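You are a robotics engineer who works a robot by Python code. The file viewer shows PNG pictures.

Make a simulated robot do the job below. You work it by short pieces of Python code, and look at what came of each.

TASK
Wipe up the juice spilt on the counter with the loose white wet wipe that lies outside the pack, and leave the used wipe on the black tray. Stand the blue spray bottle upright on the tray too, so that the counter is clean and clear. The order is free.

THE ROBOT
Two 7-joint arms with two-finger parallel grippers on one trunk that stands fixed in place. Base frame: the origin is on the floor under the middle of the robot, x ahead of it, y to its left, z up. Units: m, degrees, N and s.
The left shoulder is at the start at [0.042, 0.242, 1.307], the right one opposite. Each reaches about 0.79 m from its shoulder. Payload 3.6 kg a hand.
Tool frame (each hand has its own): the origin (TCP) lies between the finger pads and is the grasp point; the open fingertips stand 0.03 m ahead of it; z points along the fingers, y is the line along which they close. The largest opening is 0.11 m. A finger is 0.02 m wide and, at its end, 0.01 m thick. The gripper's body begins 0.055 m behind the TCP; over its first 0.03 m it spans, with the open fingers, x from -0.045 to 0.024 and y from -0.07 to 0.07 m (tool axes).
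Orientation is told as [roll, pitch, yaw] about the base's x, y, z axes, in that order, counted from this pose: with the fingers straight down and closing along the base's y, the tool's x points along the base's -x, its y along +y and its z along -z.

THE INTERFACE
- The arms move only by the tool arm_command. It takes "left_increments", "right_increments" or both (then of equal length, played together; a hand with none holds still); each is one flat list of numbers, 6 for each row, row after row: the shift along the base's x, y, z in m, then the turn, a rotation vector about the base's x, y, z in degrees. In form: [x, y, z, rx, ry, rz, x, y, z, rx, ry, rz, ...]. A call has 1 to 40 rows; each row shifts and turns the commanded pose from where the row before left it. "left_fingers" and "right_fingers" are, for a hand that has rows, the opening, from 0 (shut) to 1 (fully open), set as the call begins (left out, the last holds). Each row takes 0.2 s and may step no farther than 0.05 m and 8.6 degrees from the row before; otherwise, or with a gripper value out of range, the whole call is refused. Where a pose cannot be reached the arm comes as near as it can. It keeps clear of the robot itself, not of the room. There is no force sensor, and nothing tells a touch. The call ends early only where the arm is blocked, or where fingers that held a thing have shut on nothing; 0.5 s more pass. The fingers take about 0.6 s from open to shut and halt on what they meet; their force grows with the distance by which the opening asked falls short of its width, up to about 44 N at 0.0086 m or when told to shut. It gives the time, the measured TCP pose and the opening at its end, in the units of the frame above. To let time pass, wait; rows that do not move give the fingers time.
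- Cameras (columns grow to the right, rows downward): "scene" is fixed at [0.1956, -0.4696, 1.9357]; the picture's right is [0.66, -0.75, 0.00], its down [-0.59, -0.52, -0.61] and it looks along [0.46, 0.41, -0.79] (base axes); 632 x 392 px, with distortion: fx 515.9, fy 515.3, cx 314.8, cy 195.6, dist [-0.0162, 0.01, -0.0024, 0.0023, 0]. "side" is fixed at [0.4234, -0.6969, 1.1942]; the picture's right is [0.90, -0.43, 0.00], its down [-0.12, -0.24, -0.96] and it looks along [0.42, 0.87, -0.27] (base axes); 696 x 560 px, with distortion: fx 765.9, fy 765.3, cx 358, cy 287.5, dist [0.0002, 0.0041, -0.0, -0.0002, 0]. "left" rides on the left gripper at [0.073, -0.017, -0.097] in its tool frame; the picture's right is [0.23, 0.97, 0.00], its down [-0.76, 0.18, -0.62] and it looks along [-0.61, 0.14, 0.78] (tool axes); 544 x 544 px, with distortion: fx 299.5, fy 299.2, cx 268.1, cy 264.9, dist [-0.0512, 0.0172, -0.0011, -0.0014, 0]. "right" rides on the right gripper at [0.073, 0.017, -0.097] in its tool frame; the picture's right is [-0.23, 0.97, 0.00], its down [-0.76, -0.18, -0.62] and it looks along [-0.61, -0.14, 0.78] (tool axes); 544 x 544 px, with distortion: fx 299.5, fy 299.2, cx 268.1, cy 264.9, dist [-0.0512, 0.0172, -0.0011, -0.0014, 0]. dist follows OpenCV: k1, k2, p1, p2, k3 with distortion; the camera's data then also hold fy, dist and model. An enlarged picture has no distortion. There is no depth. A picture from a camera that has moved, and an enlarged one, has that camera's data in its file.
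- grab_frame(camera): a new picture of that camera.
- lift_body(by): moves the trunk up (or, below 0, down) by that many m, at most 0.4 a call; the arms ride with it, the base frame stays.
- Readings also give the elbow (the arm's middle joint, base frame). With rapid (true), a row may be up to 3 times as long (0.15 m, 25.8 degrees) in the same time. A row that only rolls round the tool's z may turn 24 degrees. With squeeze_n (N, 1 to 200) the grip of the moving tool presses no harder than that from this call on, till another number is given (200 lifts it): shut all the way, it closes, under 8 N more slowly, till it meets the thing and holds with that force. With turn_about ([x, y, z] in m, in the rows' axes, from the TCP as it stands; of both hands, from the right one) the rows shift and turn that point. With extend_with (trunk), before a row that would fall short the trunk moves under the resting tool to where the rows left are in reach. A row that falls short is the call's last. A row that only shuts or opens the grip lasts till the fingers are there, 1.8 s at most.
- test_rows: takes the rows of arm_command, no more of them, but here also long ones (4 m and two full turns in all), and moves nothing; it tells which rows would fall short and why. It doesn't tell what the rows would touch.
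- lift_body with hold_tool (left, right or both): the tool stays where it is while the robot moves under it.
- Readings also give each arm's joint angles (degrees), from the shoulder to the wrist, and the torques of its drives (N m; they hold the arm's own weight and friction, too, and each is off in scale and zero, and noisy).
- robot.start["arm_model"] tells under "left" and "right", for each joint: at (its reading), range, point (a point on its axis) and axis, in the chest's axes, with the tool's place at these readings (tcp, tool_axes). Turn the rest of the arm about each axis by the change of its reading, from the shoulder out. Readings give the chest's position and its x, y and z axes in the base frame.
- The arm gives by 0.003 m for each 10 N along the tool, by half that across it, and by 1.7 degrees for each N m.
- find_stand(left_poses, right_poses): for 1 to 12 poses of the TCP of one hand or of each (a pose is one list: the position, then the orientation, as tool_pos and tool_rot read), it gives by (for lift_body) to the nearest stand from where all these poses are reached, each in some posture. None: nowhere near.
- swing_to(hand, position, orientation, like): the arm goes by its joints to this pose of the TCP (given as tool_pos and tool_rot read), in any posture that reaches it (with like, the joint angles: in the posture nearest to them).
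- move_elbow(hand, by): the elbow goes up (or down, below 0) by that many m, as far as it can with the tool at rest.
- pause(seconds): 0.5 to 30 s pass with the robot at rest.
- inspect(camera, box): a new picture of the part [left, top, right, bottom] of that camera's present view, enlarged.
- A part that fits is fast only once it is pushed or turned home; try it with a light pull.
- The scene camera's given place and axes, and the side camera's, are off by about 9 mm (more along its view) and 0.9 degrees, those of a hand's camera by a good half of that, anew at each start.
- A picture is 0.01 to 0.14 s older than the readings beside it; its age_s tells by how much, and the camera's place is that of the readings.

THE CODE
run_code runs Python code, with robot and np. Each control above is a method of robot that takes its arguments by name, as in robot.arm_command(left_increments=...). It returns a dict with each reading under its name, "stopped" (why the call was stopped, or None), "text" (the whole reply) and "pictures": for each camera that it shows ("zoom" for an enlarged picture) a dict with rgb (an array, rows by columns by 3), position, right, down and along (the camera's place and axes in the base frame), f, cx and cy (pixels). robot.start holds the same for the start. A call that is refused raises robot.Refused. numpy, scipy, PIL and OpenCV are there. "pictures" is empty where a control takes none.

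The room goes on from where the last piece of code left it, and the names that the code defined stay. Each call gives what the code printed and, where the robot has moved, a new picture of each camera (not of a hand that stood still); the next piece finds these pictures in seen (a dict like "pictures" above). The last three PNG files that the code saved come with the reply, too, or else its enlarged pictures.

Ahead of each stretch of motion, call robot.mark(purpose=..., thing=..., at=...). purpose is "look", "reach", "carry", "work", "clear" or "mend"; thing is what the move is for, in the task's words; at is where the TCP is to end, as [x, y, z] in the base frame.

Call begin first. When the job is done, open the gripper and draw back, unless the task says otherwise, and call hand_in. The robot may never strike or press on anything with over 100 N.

Request:
begin()

```text
The code runs in /workdir/runs/start0.
time_s: 0.0
left_tool_pos: [0.501, 0.2742, 1.0524]
left_tool_rot: [0.0, 0.2, 0.0]
left_grip_width: 0.1102
left_joint angles: [51.1, -23.5, 34.9, 90.8, 61.2, 161.9, 70.9]
left_joint torques: [14.98, -2.16, -7.16, 5.86, -0.07, -0.09, -0.08]
left_elbow: [0.2748, 0.1314, 1.1287]
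right_tool_pos: [0.4426, -0.1728, 1.1557]
right_tool_rot: [0.0, 0.0, 0.0]
right_grip_width: 0.1099
right_joint angles: [106.2, 40.3, -99.3, 106.1, -113.8, 104.5, -148.1]
right_joint torques: [20.51, -1.13, 10.87, -0.51, -0.01, 0.06, 0.16]
right_elbow: [0.2954, -0.4211, 1.3603]
trunk travel left (down, up): [-0.422, 0.341]
chest position: [0.0236, 0.0003, 1.3081]
chest axes: [[0.9981, 0.0, -0.0612], [0.0, 1.0, 0.0001], [0.0612, -0.0001, 0.9981]]
at 0 s; pictures: scene, right, left, side
```

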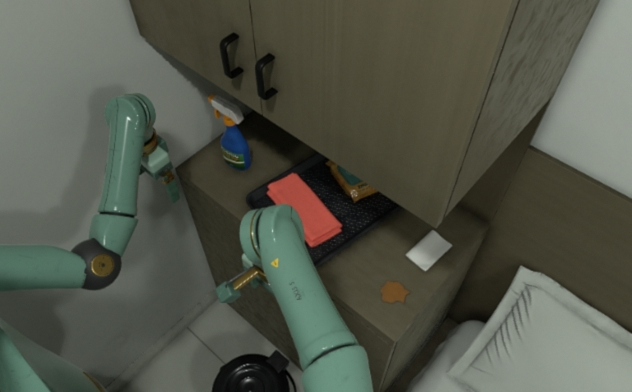

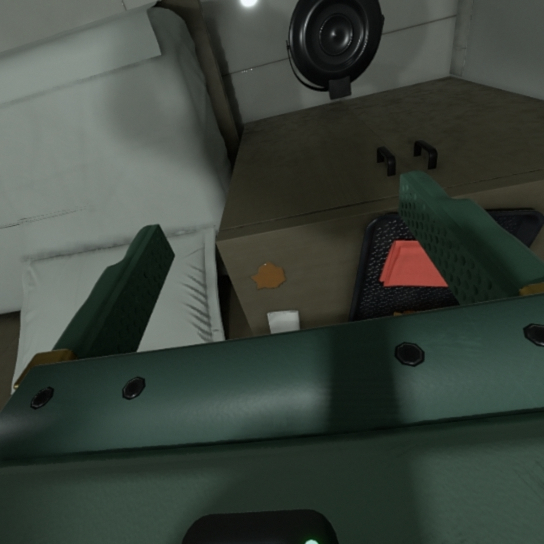

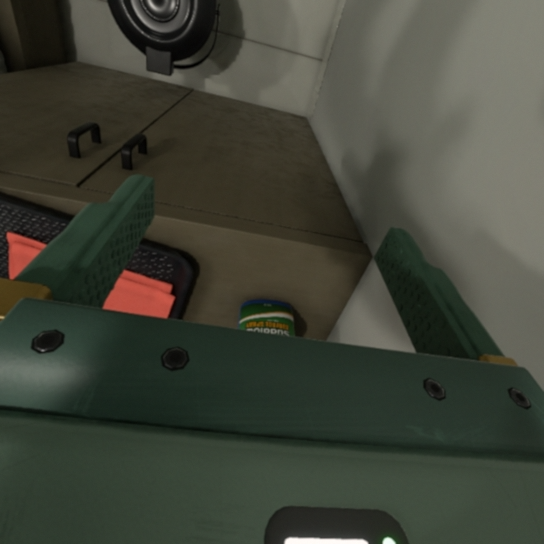

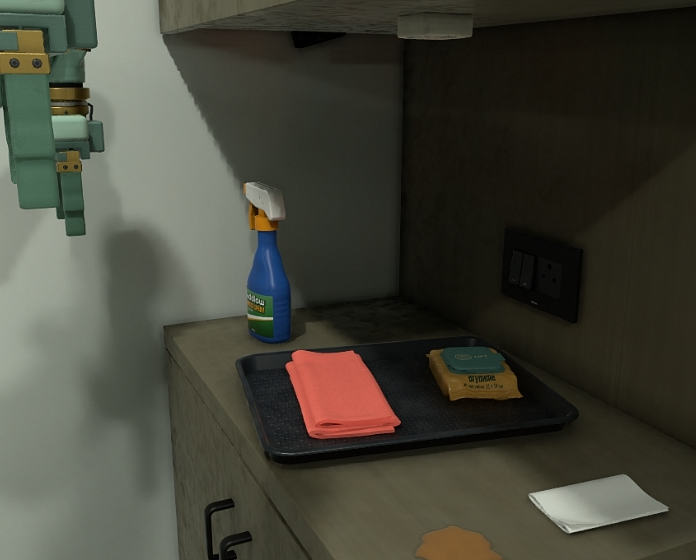

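```python
import numpy as np, cv2, json
from PIL import Image
S=robot.start
print(S.keys())
for k,p in S['pictures'].items():
    print(k,{a:(b if a!='rgb' else b.shape) for a,b in p.items()})
print(json.dumps(S['arm_model'],default=lambda x: np.array(x).tolist()))
z1=robot.inspect(camera='side',box=[400,440,696,560])
z2=robot.inspect(camera='scene',box=[360,210,490,330])
z3=robot.inspect(camera='side',box=[180,160,380,360])
for z in (z1,z2,z3):
    print({a:(b if a!='rgb' else b.shape) for a,b in z['pictures']['zoom'].items()})
```

```text
dict_keys(['stopped', 'text', 'time_s', 'left_tool_pos', 'left_tool_rot', 'left_grip_width', 'left_joint angles', 'left_joint torques', 'left_elbow', 'right_tool_pos', 'right_tool_rot', 'right_grip_width', 'right_joint angles', 'right_joint torques', 'right_elbow', 'trunk travel left (down, up)', 'chest position', 'chest axes', 'pictures', 'arm_model'])
scene {'position': array([ 0.1956, -0.4696,  1.9357]), 'right': array([ 0.6628, -0.7488,  0.    ]), 'down': array([-0.5923, -0.5242, -0.6119]), 'along': array([ 0.4582,  0.4056, -0.7909]), 'f': 515.9, 'cx': 314.8, 'cy': 195.6, 'fy': 515.3, 'dist': array([-0.0162,  0.01  , -0.0024,  0.0023,  0.    ]), 'model': 'radial', 'age_s': 0.026, 'rgb': (392, 632, 3)}
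right {'position': array([ 0.3687, -0.1572,  1.2524]), 'right': array([0.2273, 0.9739, 0.001 ]), 'down': array([ 0.7615, -0.1782,  0.6232]), 'along': array([ 0.607 , -0.1408, -0.7821]), 'f': 299.5, 'cx': 268.1, 'cy': 264.9, 'fy': 299.2, 'dist': array([-0.0512,  0.0172, -0.0011, -0.0014,  0.    ]), 'model': 'radial', 'age_s': 0.036, 'rgb': (544, 544, 3)}
left {'position': array([0.4278, 0.2568, 1.1498]), 'right': array([-2.268e-01,  9.739e-01,  6.000e-04]), 'down': array([0.7617, 0.1771, 0.6232]), 'along': array([ 0.6068,  0.1418, -0.7821]), 'f': 299.5, 'cx': 268.1, 'cy': 264.9, 'fy': 299.2, 'dist': array([-0.0512,  0.0172, -0.0011, -0.0014,  0.    ]), 'model': 'radial', 'age_s': 0.031, 'rgb': (544, 544, 3)}
side {'position': array([ 0.4234, -0.6969,  1.1942]), 'right': array([ 0.9021, -0.4315,  0.    ]), 'down': array([-0.116 , -0.2425, -0.9632]), 'along': array([ 0.4157,  0.8689, -0.2689]), 'f': 765.9, 'cx': 358.0, 'cy': 287.5, 'fy': 765.3, 'dist': array([ 0.0002,  0.0041, -0.    , -0.0002,  0.    ]), 'model': 'radial', 'age_s': 0.036, 'rgb': (560, 696, 3)}
{"left": {"at": [51.13, -23.49, 34.86, 90.84, 61.2, 161.89, 70.94], "range": [[-66.0, 170.0], [-23.0, 147.0], [-147.0, 147.0], [2.0, 144.0], [-164.0, 164.0], [-164.0, 164.0], [-172.0, 172.0]], "point": [[0.0193, 0.1738, 0.0002], [0.0193, 0.2418, 0.0002], [0.0862, 0.2045, -0.0536], [0.2624, 0.1327, -0.1648], [0.3463, 0.1702, -0.1348], [0.4798, 0.274, -0.036], [0.4831, 0.274, -0.0909]], "axis": [[0.0, -1.0, 0.0001], [0.6272, 0.0, 0.7788], [-0.7143, 0.3986, 0.5752], [0.1038, -0.7525, 0.6503], [-0.6816, -0.53, -0.5046], [-0.8473, -0.2825, 0.4499], [-0.0603, 0.0, 0.9982]], "slides": [false, false, false, false, false, false, false], "tcp": [0.4913, 0.274, -0.2257], "tool_axes": [[-0.9982, 0.0004, -0.0603], [0.0004, 1.0, 0.0001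], [0.0603, 0.0, -0.9982]]}, "right": {"at": [106.21, 40.25, -99.25, 106.12, -113.82, 104.5, -148.07], "range": [[-66.0, 170.0], [-23.0, 147.0], [-147.0, 147.0], [2.0, 144.0], [-164.0, 164.0], [-164.0, 164.0], [-172.0, 172.0]], "point": [[0.0193, -0.1736, 0.0002], [0.0193, -0.2416, 0.0002], [0.0879, -0.3021, 0.0202], [0.2671, -0.4213, 0.0675], [0.3324, -0.35, 0.0704], [0.4162, -0.1732, 0.0633], [0.4196, -0.1732, 0.0084]], "axis": [[0.0, -1.0, 0.0001], [0.2796, -0.0001, -0.9601], [0.7327, -0.6462, 0.2135], [-0.1763, 0.1228, 0.9767], [0.428, 0.9031, -0.0363], [-0.4266, 0.7348, -0.5274], [0.0613, 0.0, -0.9981]], "slides": [false, false, false, false, false, false, false], "tcp": [0.4279, -0.1732, -0.1264], "tool_axes": [[-0.9981, -0.0002, -0.0613], [-0.0002, 1.0, -0.0001], [0.0613, 0.0, -0.9981]]}}
{'position': array([ 0.4234, -0.6969,  1.1942]), 'right': array([ 0.9021, -0.4315,  0.    ]), 'down': array([-0.116 , -0.2425, -0.9632]), 'along': array([ 0.4157,  0.8689, -0.2689]), 'f': 1800.8, 'cx': -98.8, 'cy': -119.8, 'age_s': 0.036, 'rgb': (562, 696, 3)}
{'position': array([ 0.1956, -0.4696,  1.9357]), 'right': array([ 0.6628, -0.7488,  0.    ]), 'down': array([-0.5923, -0.5242, -0.6119]), 'along': array([ 0.4582,  0.4056, -0.7909]), 'f': 1664.3, 'cx': -39.9, 'cy': -46.6, 'age_s': 0.026, 'rgb': (389, 632, 3)}
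{'position': array([ 0.4234, -0.6969,  1.1942]), 'right': array([ 0.9021, -0.4315,  0.    ]), 'down': array([-0.116 , -0.2425, -0.9632]), 'along': array([ 0.4157,  0.8689, -0.2689]), 'f': 2150.3, 'cx': 566.9, 'cy': 358.1, 'age_s': 0.036, 'rgb': (562, 696, 3)}
at 0 s; pictures: 002_zoom.png, 003_zoom.png, 004_zoom.png
```

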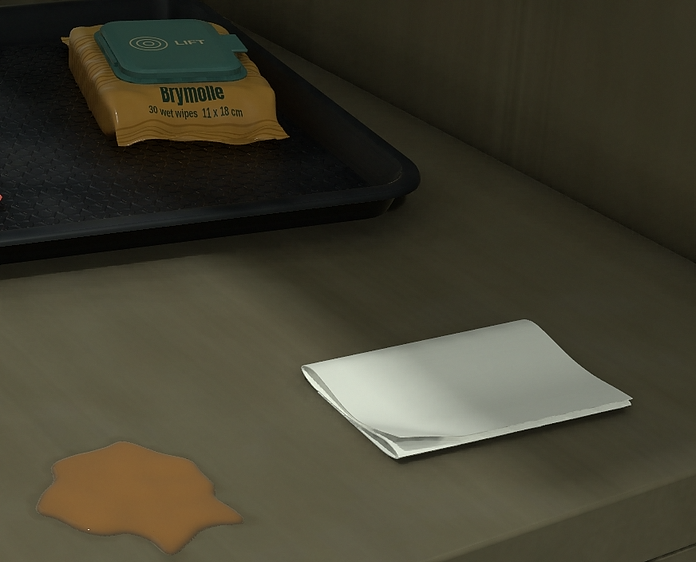

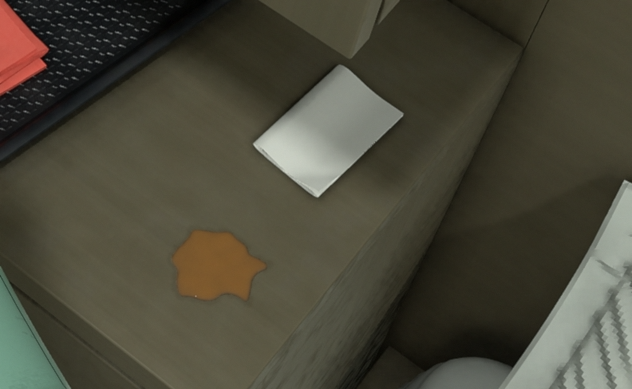

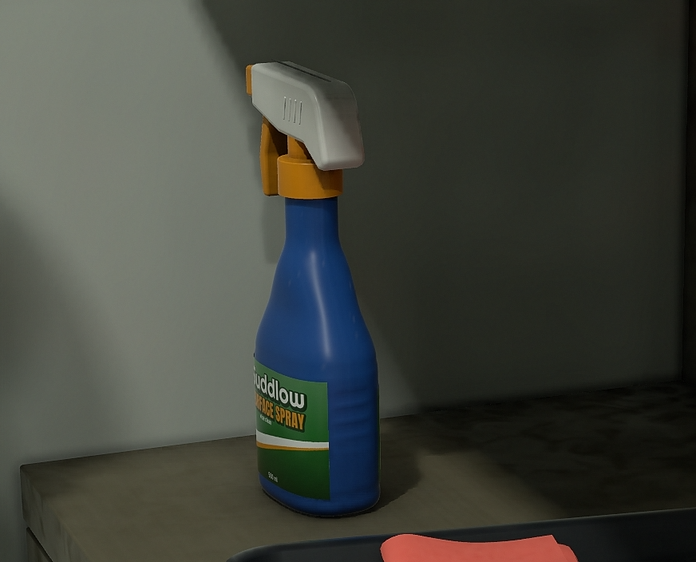

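```python
P0=S['pictures']
def ray(p,uv):
    fy=p.get('fy',p['f'])
    K=np.array([[p['f'],0,p['cx']],[0,fy,p['cy']],[0,0,1]])
    d=np.array(p.get('dist',np.zeros(5)),float)
    n=cv2.undistortPoints(np.array([[uv]],float),K,d)[0,0]
    v=n[0]*np.array(p['right'])+n[1]*np.array(p['down'])+np.array(p['along'])
    return np.array(p['position']),v/np.linalg.norm(v)
def onz(p,uv,z):
    o,v=ray(p,uv); return o+v*(z-o[2])/v[2]
def tri(*obs):
    A=np.zeros((3,3));b=np.zeros(3);R=[]
    for p,uv in obs:
        o,v=ray(p,uv);M=np.eye(3)-np.outer(v,v);A+=M;b+=M@o;R.append((o,M))
    x=np.linalg.solve(A,b)
    return x.round(4),[round(float(np.linalg.norm(M@(x-o))),4) for o,M in R]
def proj(p,X):
    X=np.atleast_2d(np.array(X,float))-np.array(p['position'])
    C=np.stack([X@np.array(p['right']),X@np.array(p['down']),X@np.array(p['along'])],1)
    fy=p.get('fy',p['f'])
    K=np.array([[p['f'],0,p['cx']],[0,fy,p['cy']],[0,0,1]])
    return cv2.projectPoints(C,np.zeros(3),np.zeros(3),K,np.array(p.get('dist',np.zeros(5)),float))[0][:,0]
def save(p,name,s=1,g=1.0):
    a=p['rgb'] if isinstance(p,dict) else p
    a=(255*(a/255.)**g).astype(np.uint8)
    Image.fromarray(cv2.resize(a,None,fx=s,fy=s,interpolation=cv2.INTER_CUBIC)).save(name)
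def zoom(cam,box): return robot.inspect(camera=cam,box=box)['pictures']['zoom']
Z1=z1['pictures']['zoom'];Z2=z2['pictures']['zoom'];Z3=z3['pictures']['zoom']
for a,b in [((302,367),(254,144)),((528,320),(341,65)),((632,402),(403,114)),((398,458),(318,196)),((242,520),(266,266)),((172,554),(247,299)),((38,510),(180,294)),((124,441),(194,229))]:
    print(tri((Z1,a),(Z2,b)))
Z4=zoom('scene',[160,80,330,230]);save(Z4,'a.png',1.5,.7)
Z5=zoom('side',[220,320,600,480]);save(Z5,'b.png',1.5,.6)
Z6=zoom('scene',[230,140,450,280]);save(Z6,'c.png',1.5,.6)
```

```text
(array([ 0.8493, -0.1903,  0.8157]), [0.0059, 0.0059])
(array([ 0.9593, -0.1991,  0.8137]), [0.005, 0.005])
(array([ 0.9543, -0.2609,  0.8107]), [0.0056, 0.0056])
(array([ 0.8455, -0.2528,  0.8125]), [0.0063, 0.0063])
(array([ 0.7712, -0.2578,  0.812 ]), [0.0056, 0.0056])
(array([ 0.7392, -0.263 ,  0.8121]), [0.0062, 0.0062])
(array([ 0.7087, -0.2246,  0.8145]), [0.0061, 0.0061])
(array([ 0.7598, -0.1996,  0.8128]), [0.0059, 0.0059])
at 0 s; pictures: a.png, b.png, c.png
```

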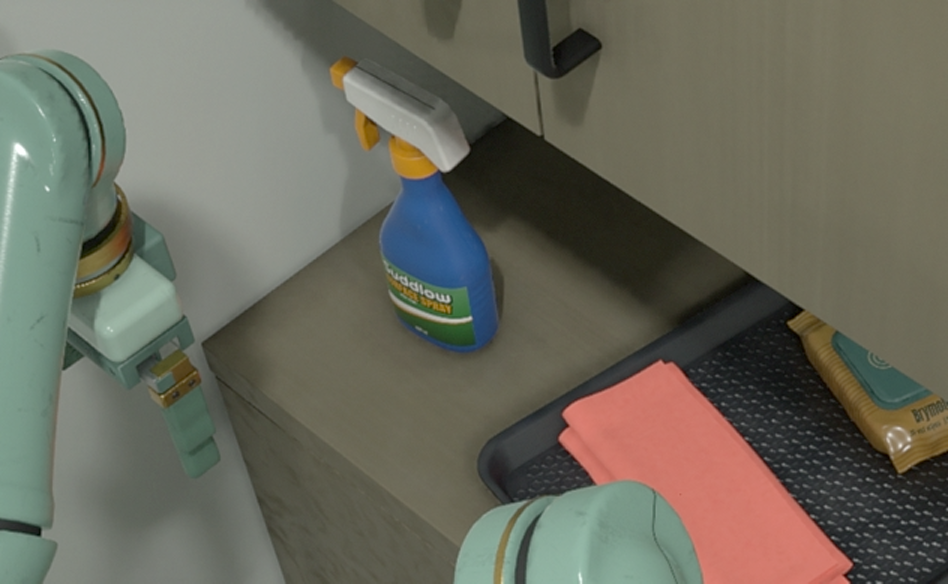

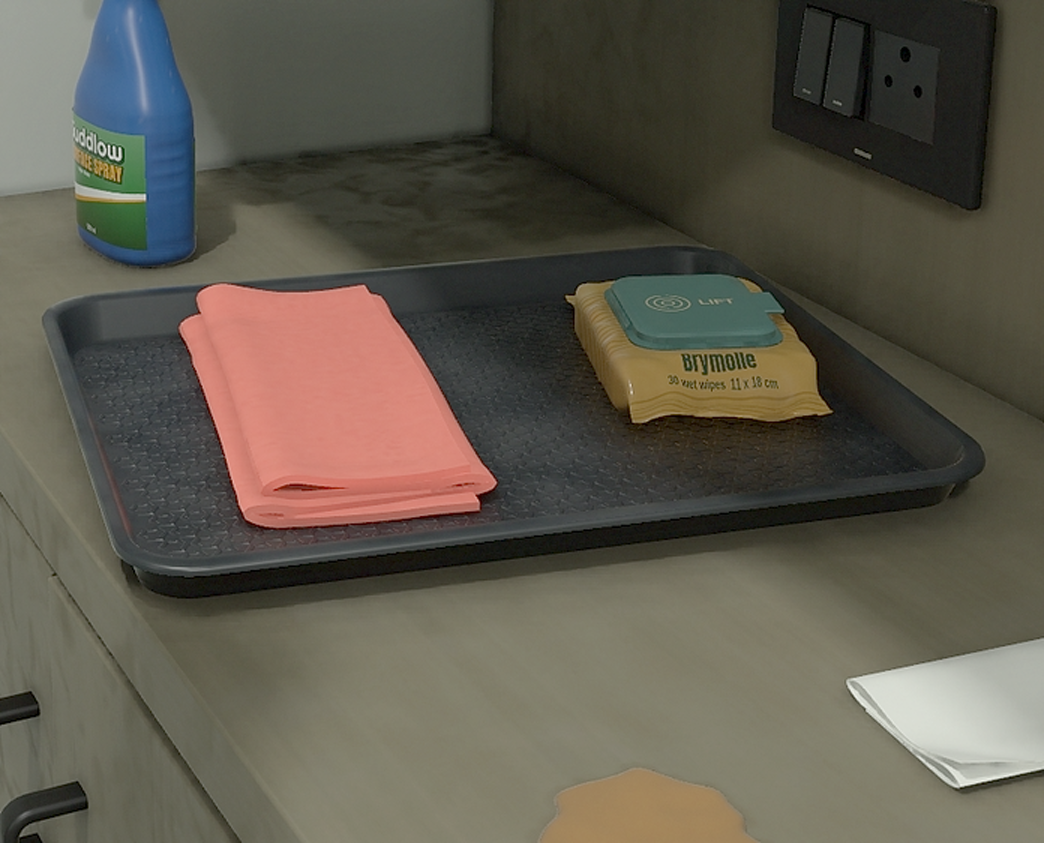

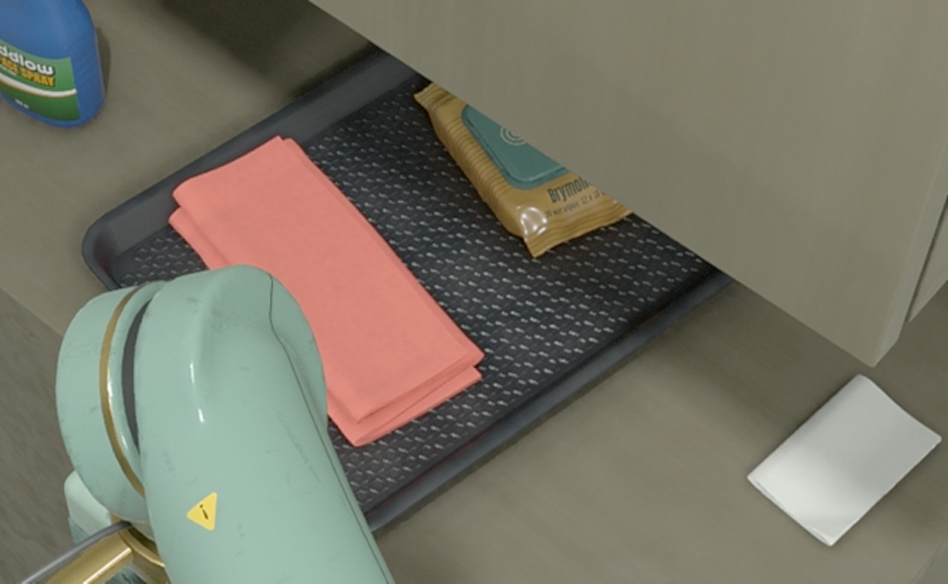

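```python
Z7=zoom('right',[200,190,440,350]);save(Z7,'a.png',1.5,.6)
Z8=zoom('left',[0,110,400,350]);save(Z8,'b.png',1.5,.6)
save(P0['side'],'c.png',1.5,.6)
for z in (Z4,Z5,Z6,Z7,Z8): print(z['rgb'].shape,z['f'],z['cx'],z['cy'])
```

```text
(389, 632, 3) 1334.7 497.2 299.6
(562, 696, 3) 1402.7 252.6 74.7
(389, 632, 3) 1430.9 246.3 154.3
(544, 544, 3) 667.0 152.4 259.7
(544, 544, 3) 396.0 365.5 319.3
at 0 s; pictures: a.png, b.png, c.png
```

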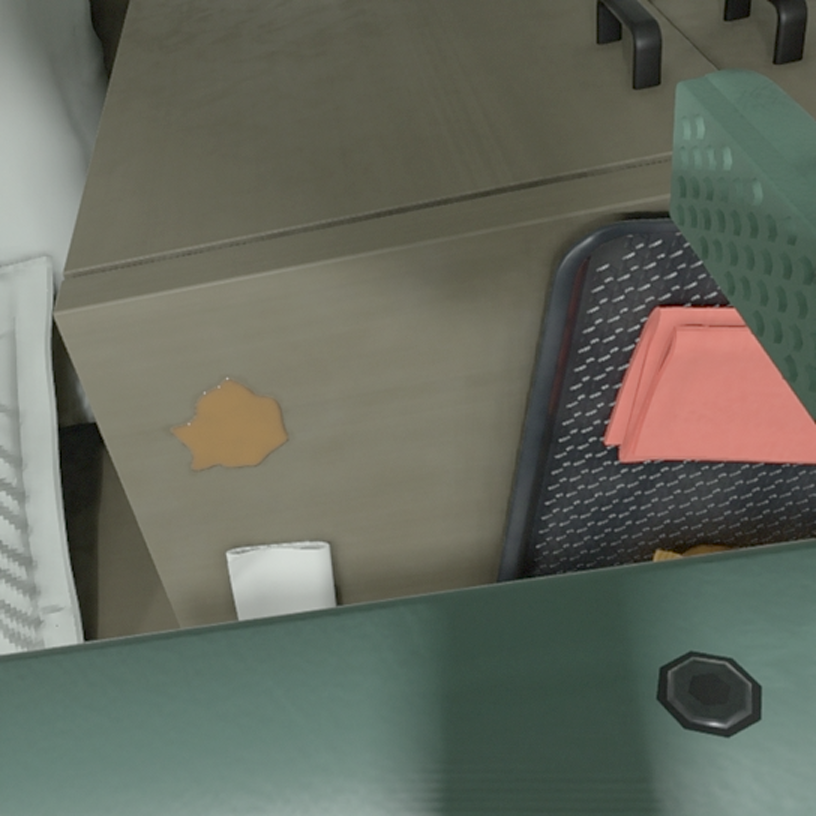

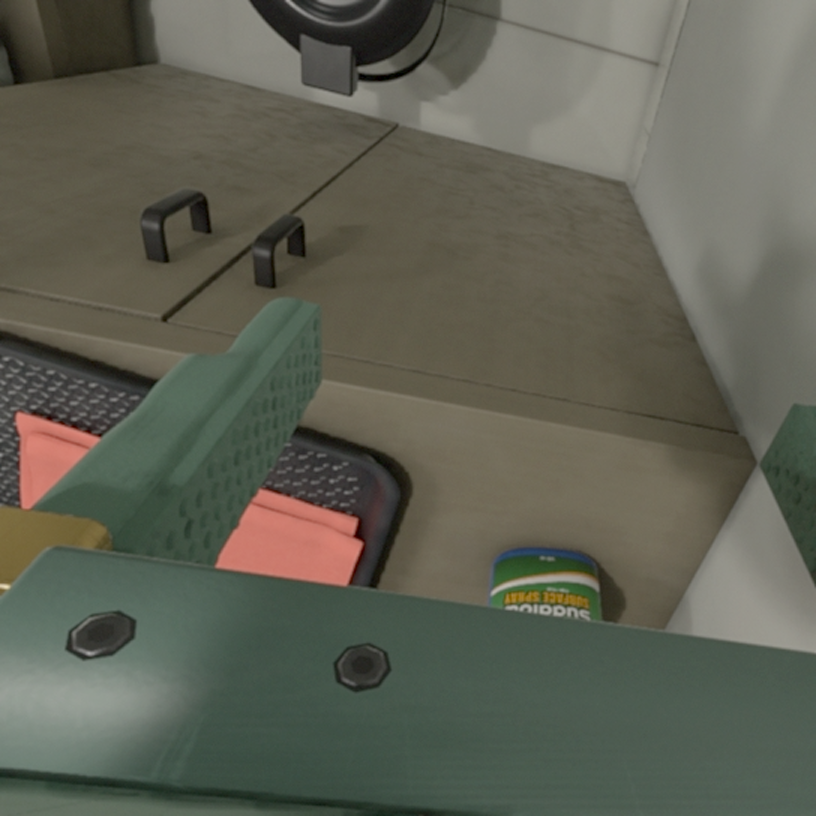

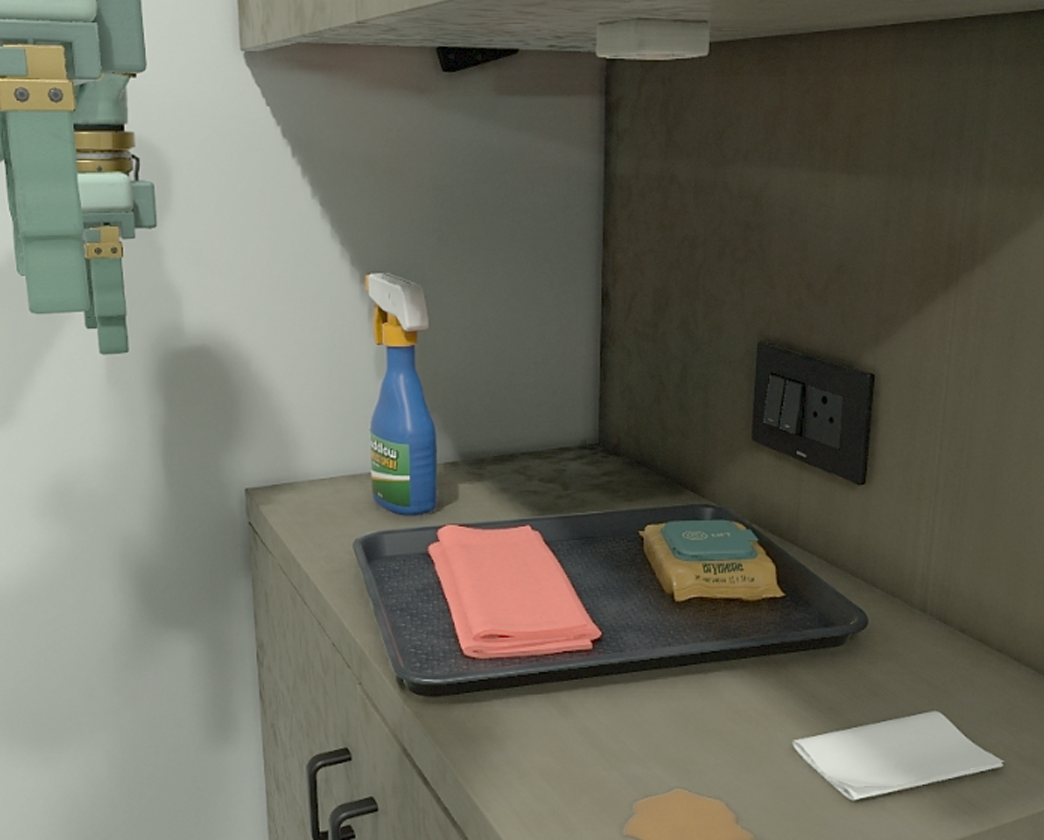

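```python
Z9=zoom('side',[0,140,130,250]);Z10=zoom('scene',[140,150,220,215]);Z11=zoom('scene',[340,290,460,380])
from scipy.spatial.transform import Rotation as Rot
R0=np.diag([-1.,1,-1])
def Rm(rpy): return Rot.from_euler('xyz',rpy,degrees=True).as_matrix()@R0
def rpy(R): return Rot.from_matrix(R@R0.T).as_euler('xyz',degrees=True)
def tips(r,h):
    p=np.array(r[h+'_tool_pos']);R=Rm(r[h+'_tool_rot']);w=r[h+'_grip_width']/2
    return np.array([p+R@[x,s*(w+t),.03] for s in(-1,1) for t in (0,.01) for x in(-.01,.01)])
def draw(p,pts,name,s=1.5,g=.7):
    a=(255*(p['rgb']/255.)**g).astype(np.uint8)
    a=cv2.resize(a,None,fx=s,fy=s,interpolation=cv2.INTER_CUBIC)
    for i,uv in enumerate(proj(p,pts)):
        u,v=((uv+.5)*s-.5)
        if abs(u)<5000 and abs(v)<5000:
            cv2.circle(a,(int(round(u)),int(round(v))),2,(255,0,0),-1);cv2.putText(a,str(i),(int(u)+3,int(v)-3),0,.4,(255,255,0),1)
    Image.fromarray(a).save(name)
T=np.vstack([tips(S,'left'),tips(S,'right')])
draw(Z9,T,'a.png');draw(Z10,T,'b.png');save(Z11,'c.png',1.5,.6)
```

```text
at 0 s; pictures: a.png, b.png, c.png
```

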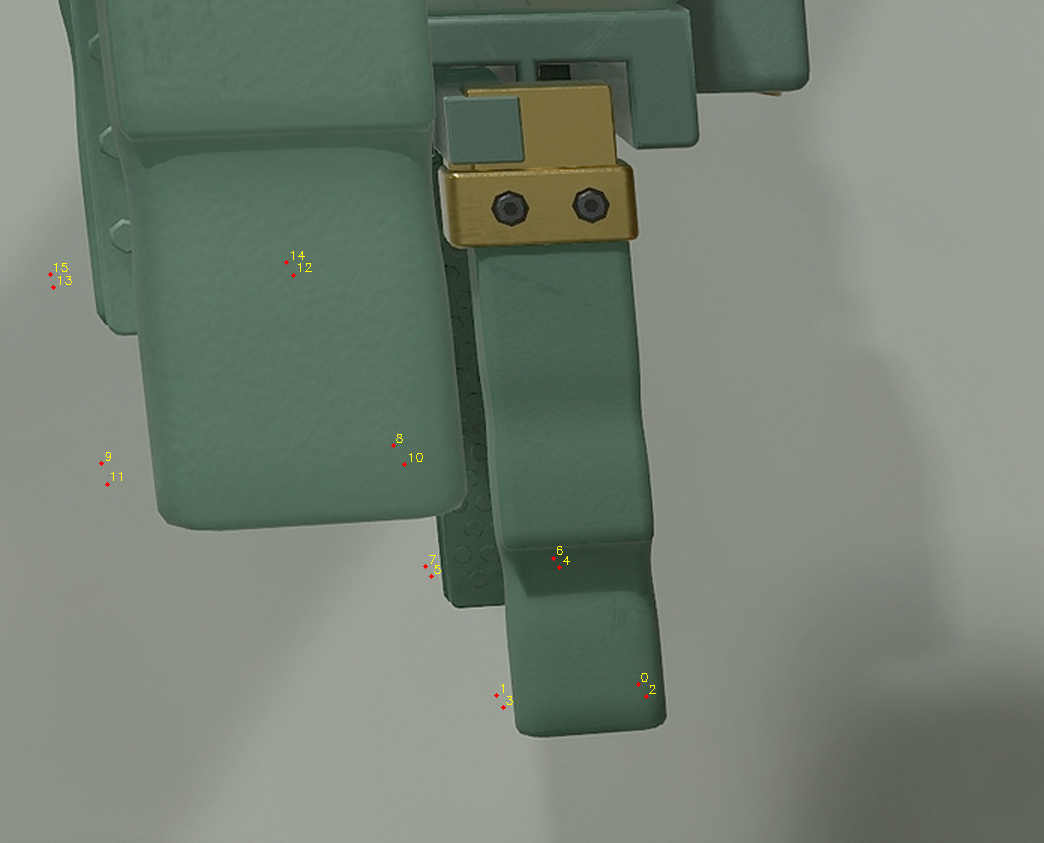

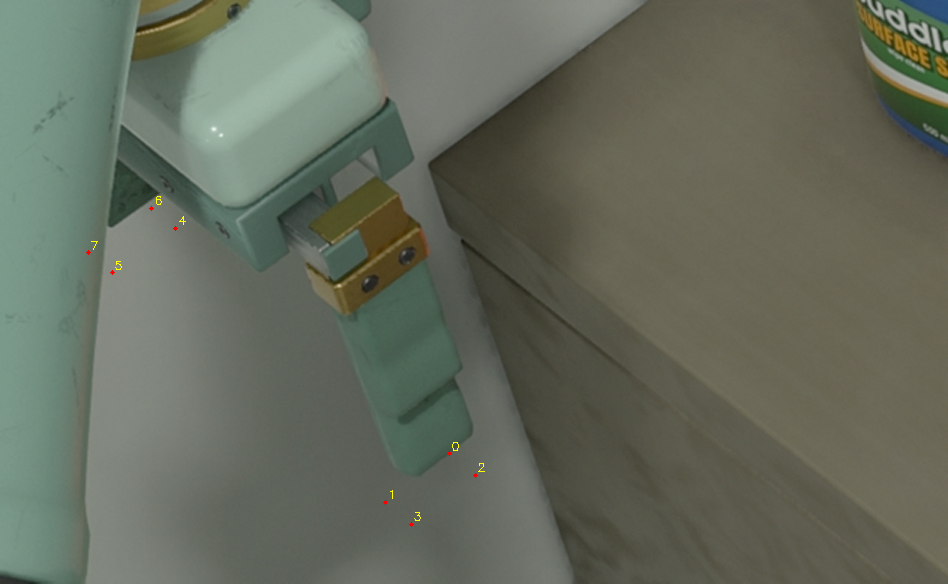

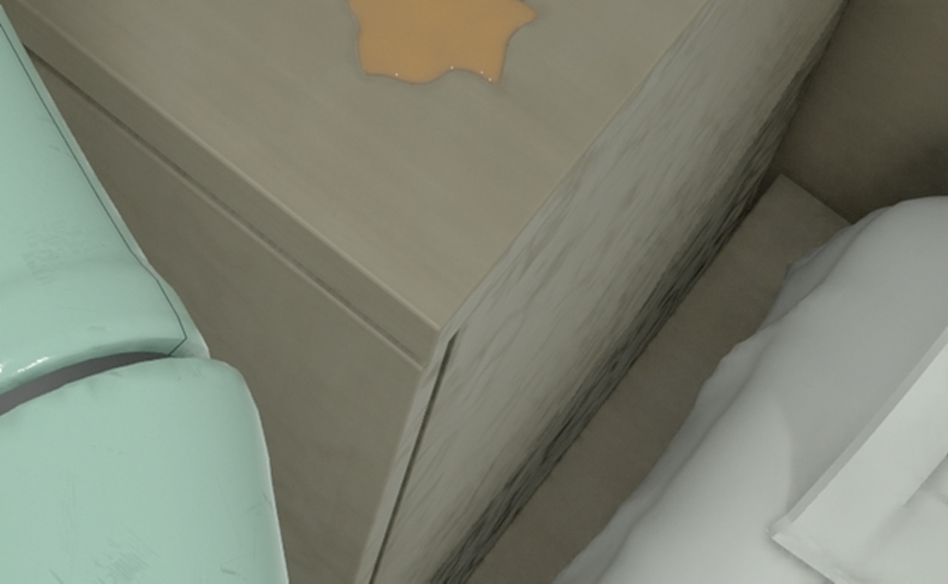

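```python
Z12=zoom('right',[110,130,470,300]);Z13=zoom('left',[80,130,450,300])
draw(Z12,tips(S,'right'),'a.png',2);draw(Z13,tips(S,'left'),'b.png',2)
Z14=zoom('side',[140,0,500,120]);save(Z14,'c.png',1.5,.6)
```

```text
at 0 s; pictures: a.png, b.png, c.png
```

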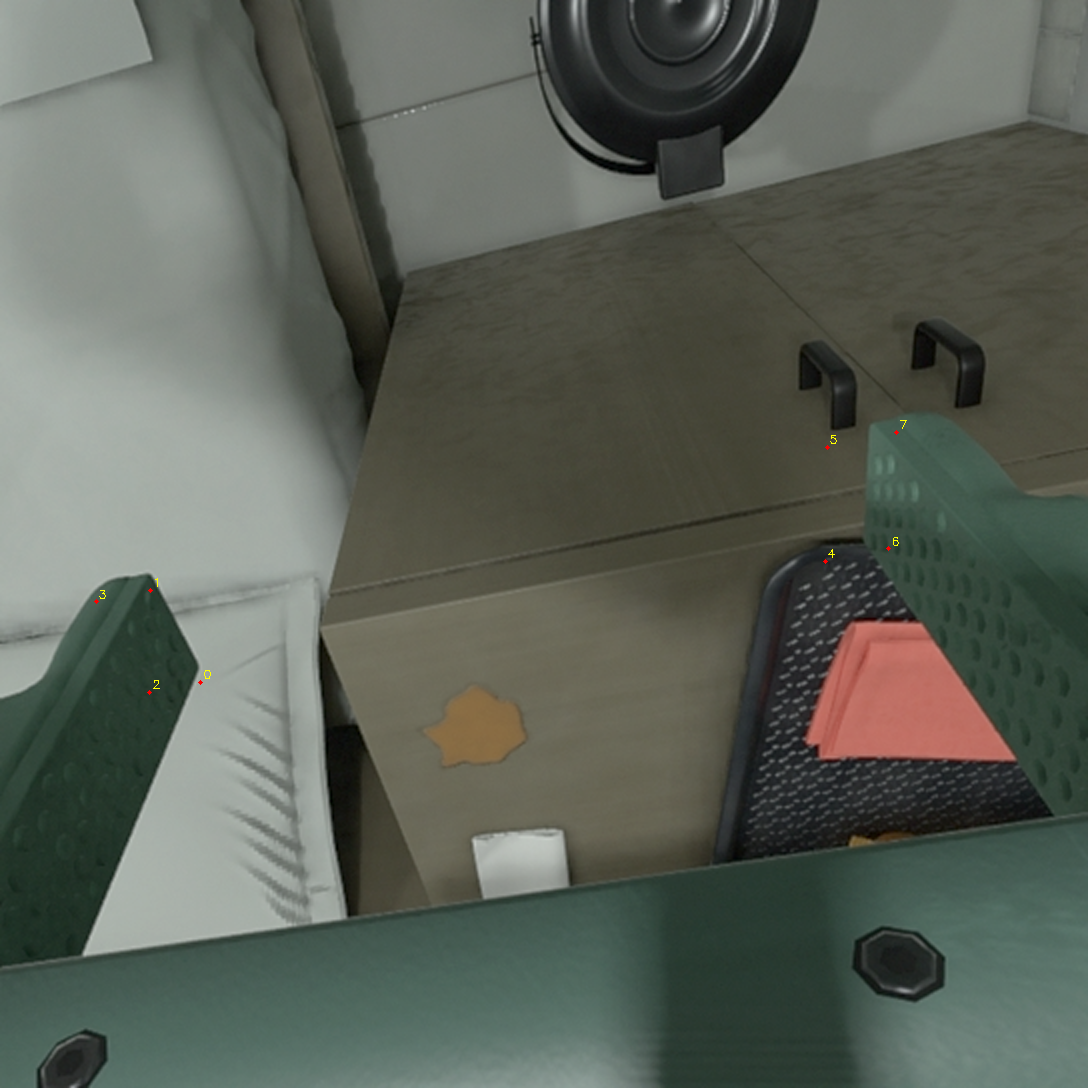

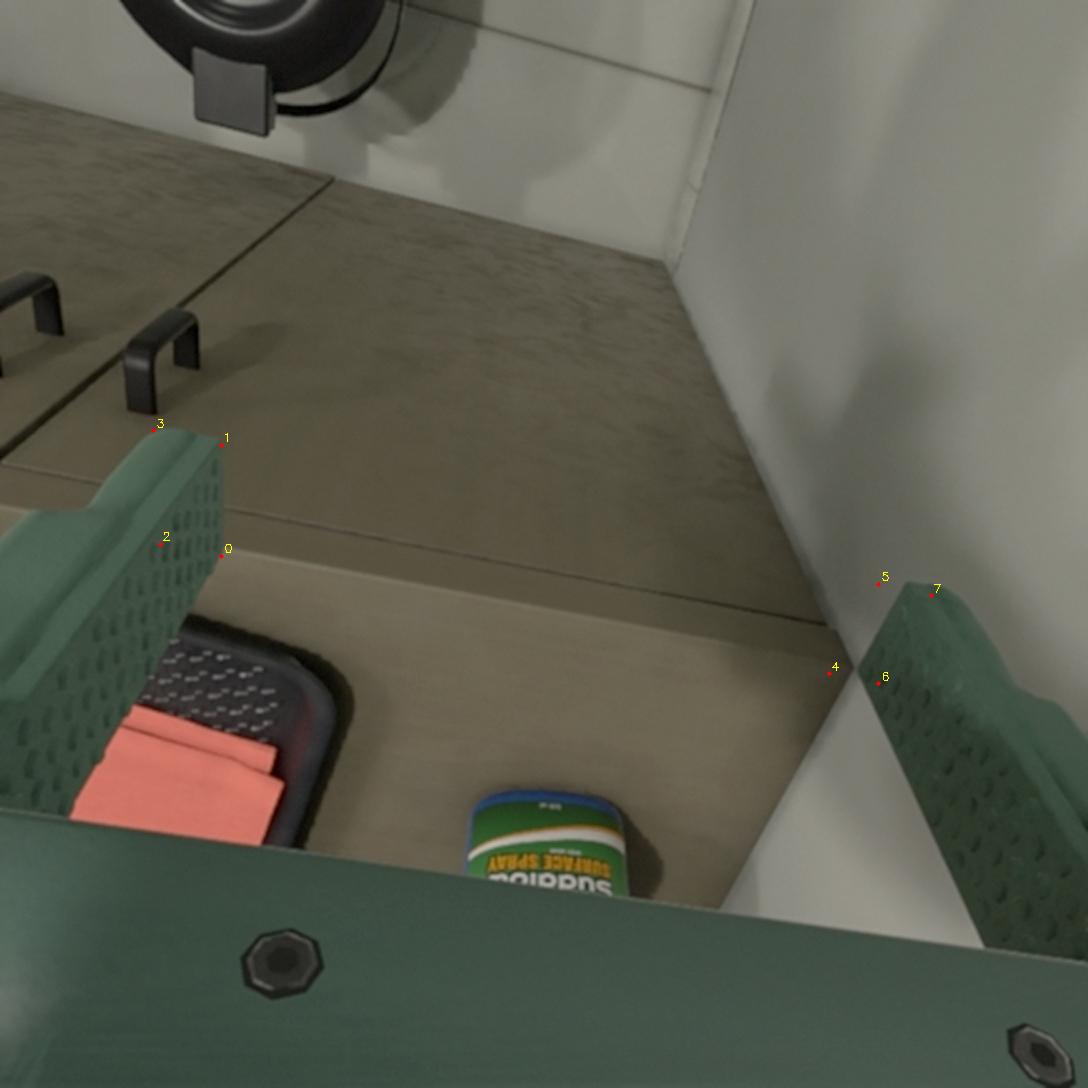

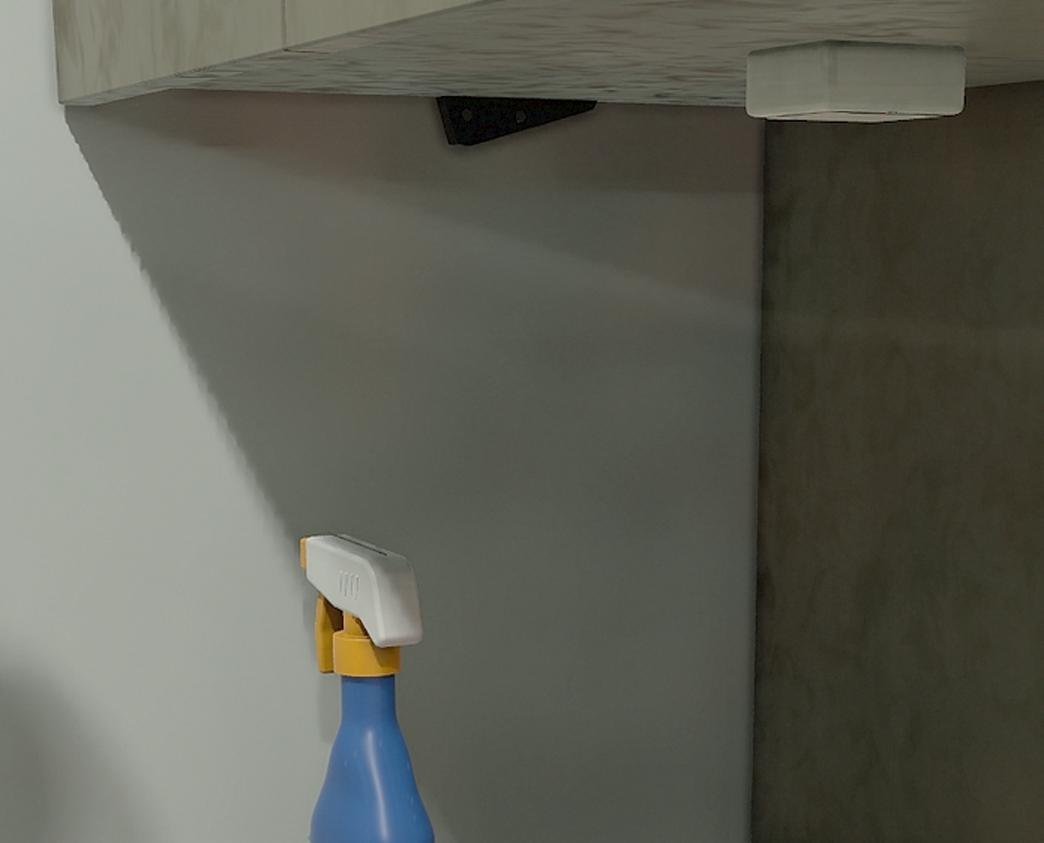

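```python
from scipy.optimize import least_squares
def u(x,y,s=1.5): return ((x+.5)/s-.5,(y+.5)/s-.5)
CAMS=['scene','side','left','right'];F0={'scene':515.9,'side':765.9,'left':299.5,'right':299.5}
def corr(p,c):
    A=np.stack([p['right'],p['down'],p['along']],1)
    q=dict(p);A2=A@Rot.from_rotvec(c[3:]).as_matrix()
    q['position']=np.array(p['position'])+A@c[:3];q['right'],q['down'],q['along']=A2.T
    return q
OBS={ # name: list of (cam,pic,uv)
'sA':[('side',Z1,(242,520)),('scene',Z2,(266,266)),('right',Z7,u(193,471))],
'sB':[('side',Z1,(172,555)),('scene',Z2,(247,299)),('right',Z7,u(169,430))],
'sC':[('side',Z1,(37,511)),('scene',Z2,(180,294)),('right',Z7,u(227,377))],
'sD':[('side',Z1,(124,441)),('scene',Z2,(194,229)),('right',Z7,u(288,437))],
'cFL':[('side',Z3,(21,465)),('scene',Z10,u(429,164)),('left',Z13,u(853,666,2))],
'cFR':[('right',Z7,u(56,315)),('scene',Z11,u(441,330))],
'w1':[('side',Z1,(302,367)),('scene',Z2,(254,144)),('right',Z7,u(329,542))],
'w2':[('side',Z1,(528,320)),('scene',Z2,(341,65))],
'w3':[('side',Z1,(632,402)),('scene',Z2,(403,114))],
'w4':[('side',Z1,(398,458)),('scene',Z2,(318,196)),('right',Z7,u(227,551))],
'cl1':[('side',Z5,u(497,485)),('scene',Z6,u(484,355)),('right',Z7,u(619,461))],
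'cl2':[('side',Z5,u(480,508)),('scene',Z6,u(480,377)),('right',Z7,u(604,443))],
'cl3':[('side',Z5,u(179,327)),('scene',Z6,u(169,218)),('left',Z13,u(277,746,2))],
'cl4':[('side',Z5,u(197,296)),('scene',Z6,u(173,193)),('left',Z13,u(284,783,2))],
'pk1':[('side',Z5,u(633,422)),('scene',Z6,u(534,257)),('right',Z7,u(655,550))],
'pk2':[('side',Z5,u(566,297)),('scene',Z6,u(414,96))],
'hd1':[('right',Z12,u(967,405,2)),('left',Z13,u(142,412,2))],
'hd2':[('right',Z12,u(844,428,2)),('left',Z8,u(158,261))],
'flL':[('right',Z12,u(1028,121,2)),('left',Z13,u(665,262,2))],
'pd1':[('right',Z12,u(663,198,2)),('left',Z13,u(195,120,2))],
'pd2':[('right',Z12,u(724,184,2)),('left',Z13,u(267,135,2))],
}
PLANE=['sA','sB','sC','sD','cFL','cFR']
# robot points: (cam,pic,uv,reading,hand,side s,x,outer?)
ROB=[('side',Z9,u(592,733),S,'left',-1,0,1),('side',Z9,u(314,524),S,'right',-1,0,1),
('side',Z9,u(446,608),S,'left',1,.01,0),('side',Z9,u(100,335),S,'right',1,.01,0),
('scene',Z10,u(444,457),S,'left',-1,0,1),
('right',Z12,u(151,574,2),S,'right',-1,.01,0),('right',Z12,u(200,668,2),S,'right',-1,-.01,0),
('right',Z12,u(869,424,2),S,'right',1,.01,0),('right',Z12,u(864,543,2),S,'right',1,-.01,0),
('left',Z13,u(222,438,2),S,'left',-1,.01,0),('left',Z13,u(223,553,2),S,'left',-1,-.01,0),
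('left',Z13,u(906,582,2),S,'left',1,.01,0),('left',Z13,u(858,673,2),S,'left',1,-.01,0)]
def BA():
    global C,PT,ZC,FG
    names=list(OBS)
    x0=np.concatenate([np.zeros(24),[.81,0,0],np.concatenate([tri(*[(p,uv) for c,p,uv in OBS[n]])[0] for n in names])])
    def res(x):
        Cc={c:x[6*i:6*i+6] for i,c in enumerate(CAMS)};r=[]
        for c in CAMS:
            k=1 if c in('scene','side') else .55
            r+=list(Cc[c][:3]/(np.array([.005,.005,.008])*k))+list(Cc[c][3:]/(np.radians(.55)*k))
        zc,dy,dz=x[24:27];r+=[dy/.003,dz/.001]
        for i,n in enumerate(names):
            X=x[27+3*i:30+3*i]
            for c,p,uv in OBS[n]:
                r+=list((proj(corr(p,Cc[c]),X)[0]-uv)*F0[c]/p['f']/.5)
            if n in PLANE: r.append((X[2]-zc)/.0005)
        for c,p,uv,rd,h,s,xx,o in ROB:
            X=np.array(rd[h+'_tool_pos'])+Rm(rd[h+'_tool_rot'])@[xx,s*(rd[h+'_grip_width']/2+dy+o*.008),.03+dz]
            r+=list((proj(corr(p,Cc[c]),X)[0]-uv)*F0[c]/p['f']/(.8 if c in('scene','side') else 1.2))
        return np.array(r)
    so=least_squares(res,x0,loss='soft_l1',x_scale=.01);x=so.x
    C={c:x[6*i:6*i+6] for i,c in enumerate(CAMS)};PT={n:x[27+3*i:30+3*i] for i,n in enumerate(names)};ZC=x[24];FG=x[25:27]
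    cov=np.linalg.inv(so.jac.T@so.jac)
    print('cost',so.cost,'max',abs(so.fun).max(),'zc',x[24:27].round(4),np.sqrt(np.diag(cov))[24:30].round(4))
    for c in CAMS: print(c,(C[c][:3]*1000).round(1),np.degrees(C[c][3:]).round(2))
    for n in names: print(n,PT[n].round(4))
BA()
```

```text
cost 15.287594861919013 max 1.5223494838410891 zc [8.243e-01 1.800e-03 1.000e-04] [0.0022 0.0007 0.0009 0.0023 0.002  0.0023]
scene [-0.5 -0.4 -1.8] [-0.7   0.04  0.33]
side [-0.6 -1.4 -9.3] [ 0.21  0.07 -0.09]
left [-2.4  0.2  1.4] [-0.04 -0.17  0.39]
right [-2.2  1.9  3.6] [-0.1  -0.21 -0.29]
sA [ 0.756  -0.2726  0.8244]
sB [ 0.7238 -0.2781  0.8243]
sC [ 0.6952 -0.2381  0.8244]
sD [ 0.7453 -0.2145  0.8243]
cFL [0.6364 0.448  0.8243]
cFR [ 0.6356 -0.3156  0.8243]
w1 [ 0.8324 -0.206   0.8281]
w2 [ 0.9373 -0.2179  0.8295]
w3 [ 0.9313 -0.2783  0.8268]
w4 [ 0.8268 -0.2688  0.8265]
cl1 [ 0.7928 -0.0348  0.8345]
cl2 [ 0.7815 -0.0417  0.8299]
cl3 [0.7403 0.1857 0.8324]
cl4 [0.7523 0.1923 0.8441]
pk1 [ 0.8692 -0.0137  0.8387]
pk2 [0.923  0.133  0.8364]
hd1 [0.634  0.0867 0.7145]
hd2 [0.6312 0.0131 0.7158]
flL [0.6374 0.4461 0.0024]
pd1 [ 0.5689 -0.022   0.2741]
pd2 [0.5681 0.0369 0.272 ]
at 0 s; pictures: none, as the robot has not moved
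```

```python
def cs(p): return corr(p,C['side'])
def cc(p): return corr(p,C['scene'])
def cl(p): return corr(p,C['left'])
def cr(p): return corr(p,C['right'])
print('cab FL',tri((cs(Z14),u(60,103)),(cc(P0['scene']),(139,34))))
print('cab mid',tri((cs(Z14),u(285,50)),(cc(Z4),u(543,137))))
print('nozzle',tri((cs(Z3),(250,79)),(cc(Z4),u(340,74))))
print('collar',tri((cs(Z3),(310,178)),(cc(Z4),u(414,156))))
print('head back',tri((cs(Z3),(344,168)),(cc(Z4),u(458,163))))
print('back-left counter',onz(cs(Z5),u(492,135),ZC), 'back right',onz(cc(Z2),(523,46),ZC))
def ortho(p,z,x0=.55,x1=1.1,y0=-.36,y1=.48,s=1200,g=.6):
    ys=np.arange(y1,y0,-1/s);xs=np.arange(x1,x0,-1/s)
    X,Y=np.meshgrid(xs,ys,indexing='ij')
    uv=proj(p,np.stack([X.ravel(),Y.ravel(),np.full(X.size,z)],1)).reshape(*X.shape,2).astype(np.float32)
    a=cv2.remap((255*(p['rgb']/255.)**g).astype(np.uint8),uv[...,0],uv[...,1],cv2.INTER_CUBIC)
    b=a.copy()
    for x in np.arange(np.ceil(x0/.05)*.05,x1,.05):
        r=int(round((x1-x)*s));cv2.line(b,(0,r),(a.shape[1],r),(0,255,255),1);cv2.putText(a,'%.2f'%x,(0,r-2),0,.4,(255,255,0),1);cv2.putText(b,'%.2f'%x,(0,r-2),0,.4,(255,255,0),1)
    for y in np.arange(np.ceil(y0/.05)*.05,y1,.05):
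        c=int(round((y1-y)*s));cv2.line(b,(c,0),(c,a.shape[0]),(0,255,255),1);cv2.putText(a,'%.2f'%y,(c+2,12),0,.4,(255,255,0),1);cv2.putText(b,'%.2f'%y,(c+2,12),0,.4,(255,255,0),1)
    return cv2.addWeighted(a,.7,b,.3,0)
Z15=zoom('scene',[165,90,500,350])
save(ortho(cc(Z15),ZC+.003),'a.png');save(ortho(cs(Z5),ZC+.003),'b.png')
Z16=zoom('side',[225,175,315,350]);save(Z16,'c.png',1.5,.6)
```

```text
cab FL (array([0.66  , 0.449 , 1.2569]), [0.0012, 0.0012])
cab mid (array([0.658 , 0.0688, 1.2566]), [0.0006, 0.0006])
nozzle (array([0.7572, 0.3812, 1.0404]), [0.0014, 0.0014])
collar (array([0.7677, 0.3278, 0.995 ]), [0.0013, 0.0013])
head back (array([0.7744, 0.292 , 1.0059]), [0.0003, 0.0003])
back-left counter [1.04880767 0.43933    0.82432859] back right [ 1.05099198 -0.31595956  0.82432859]
at 0 s; pictures: a.png, b.png, c.png
```

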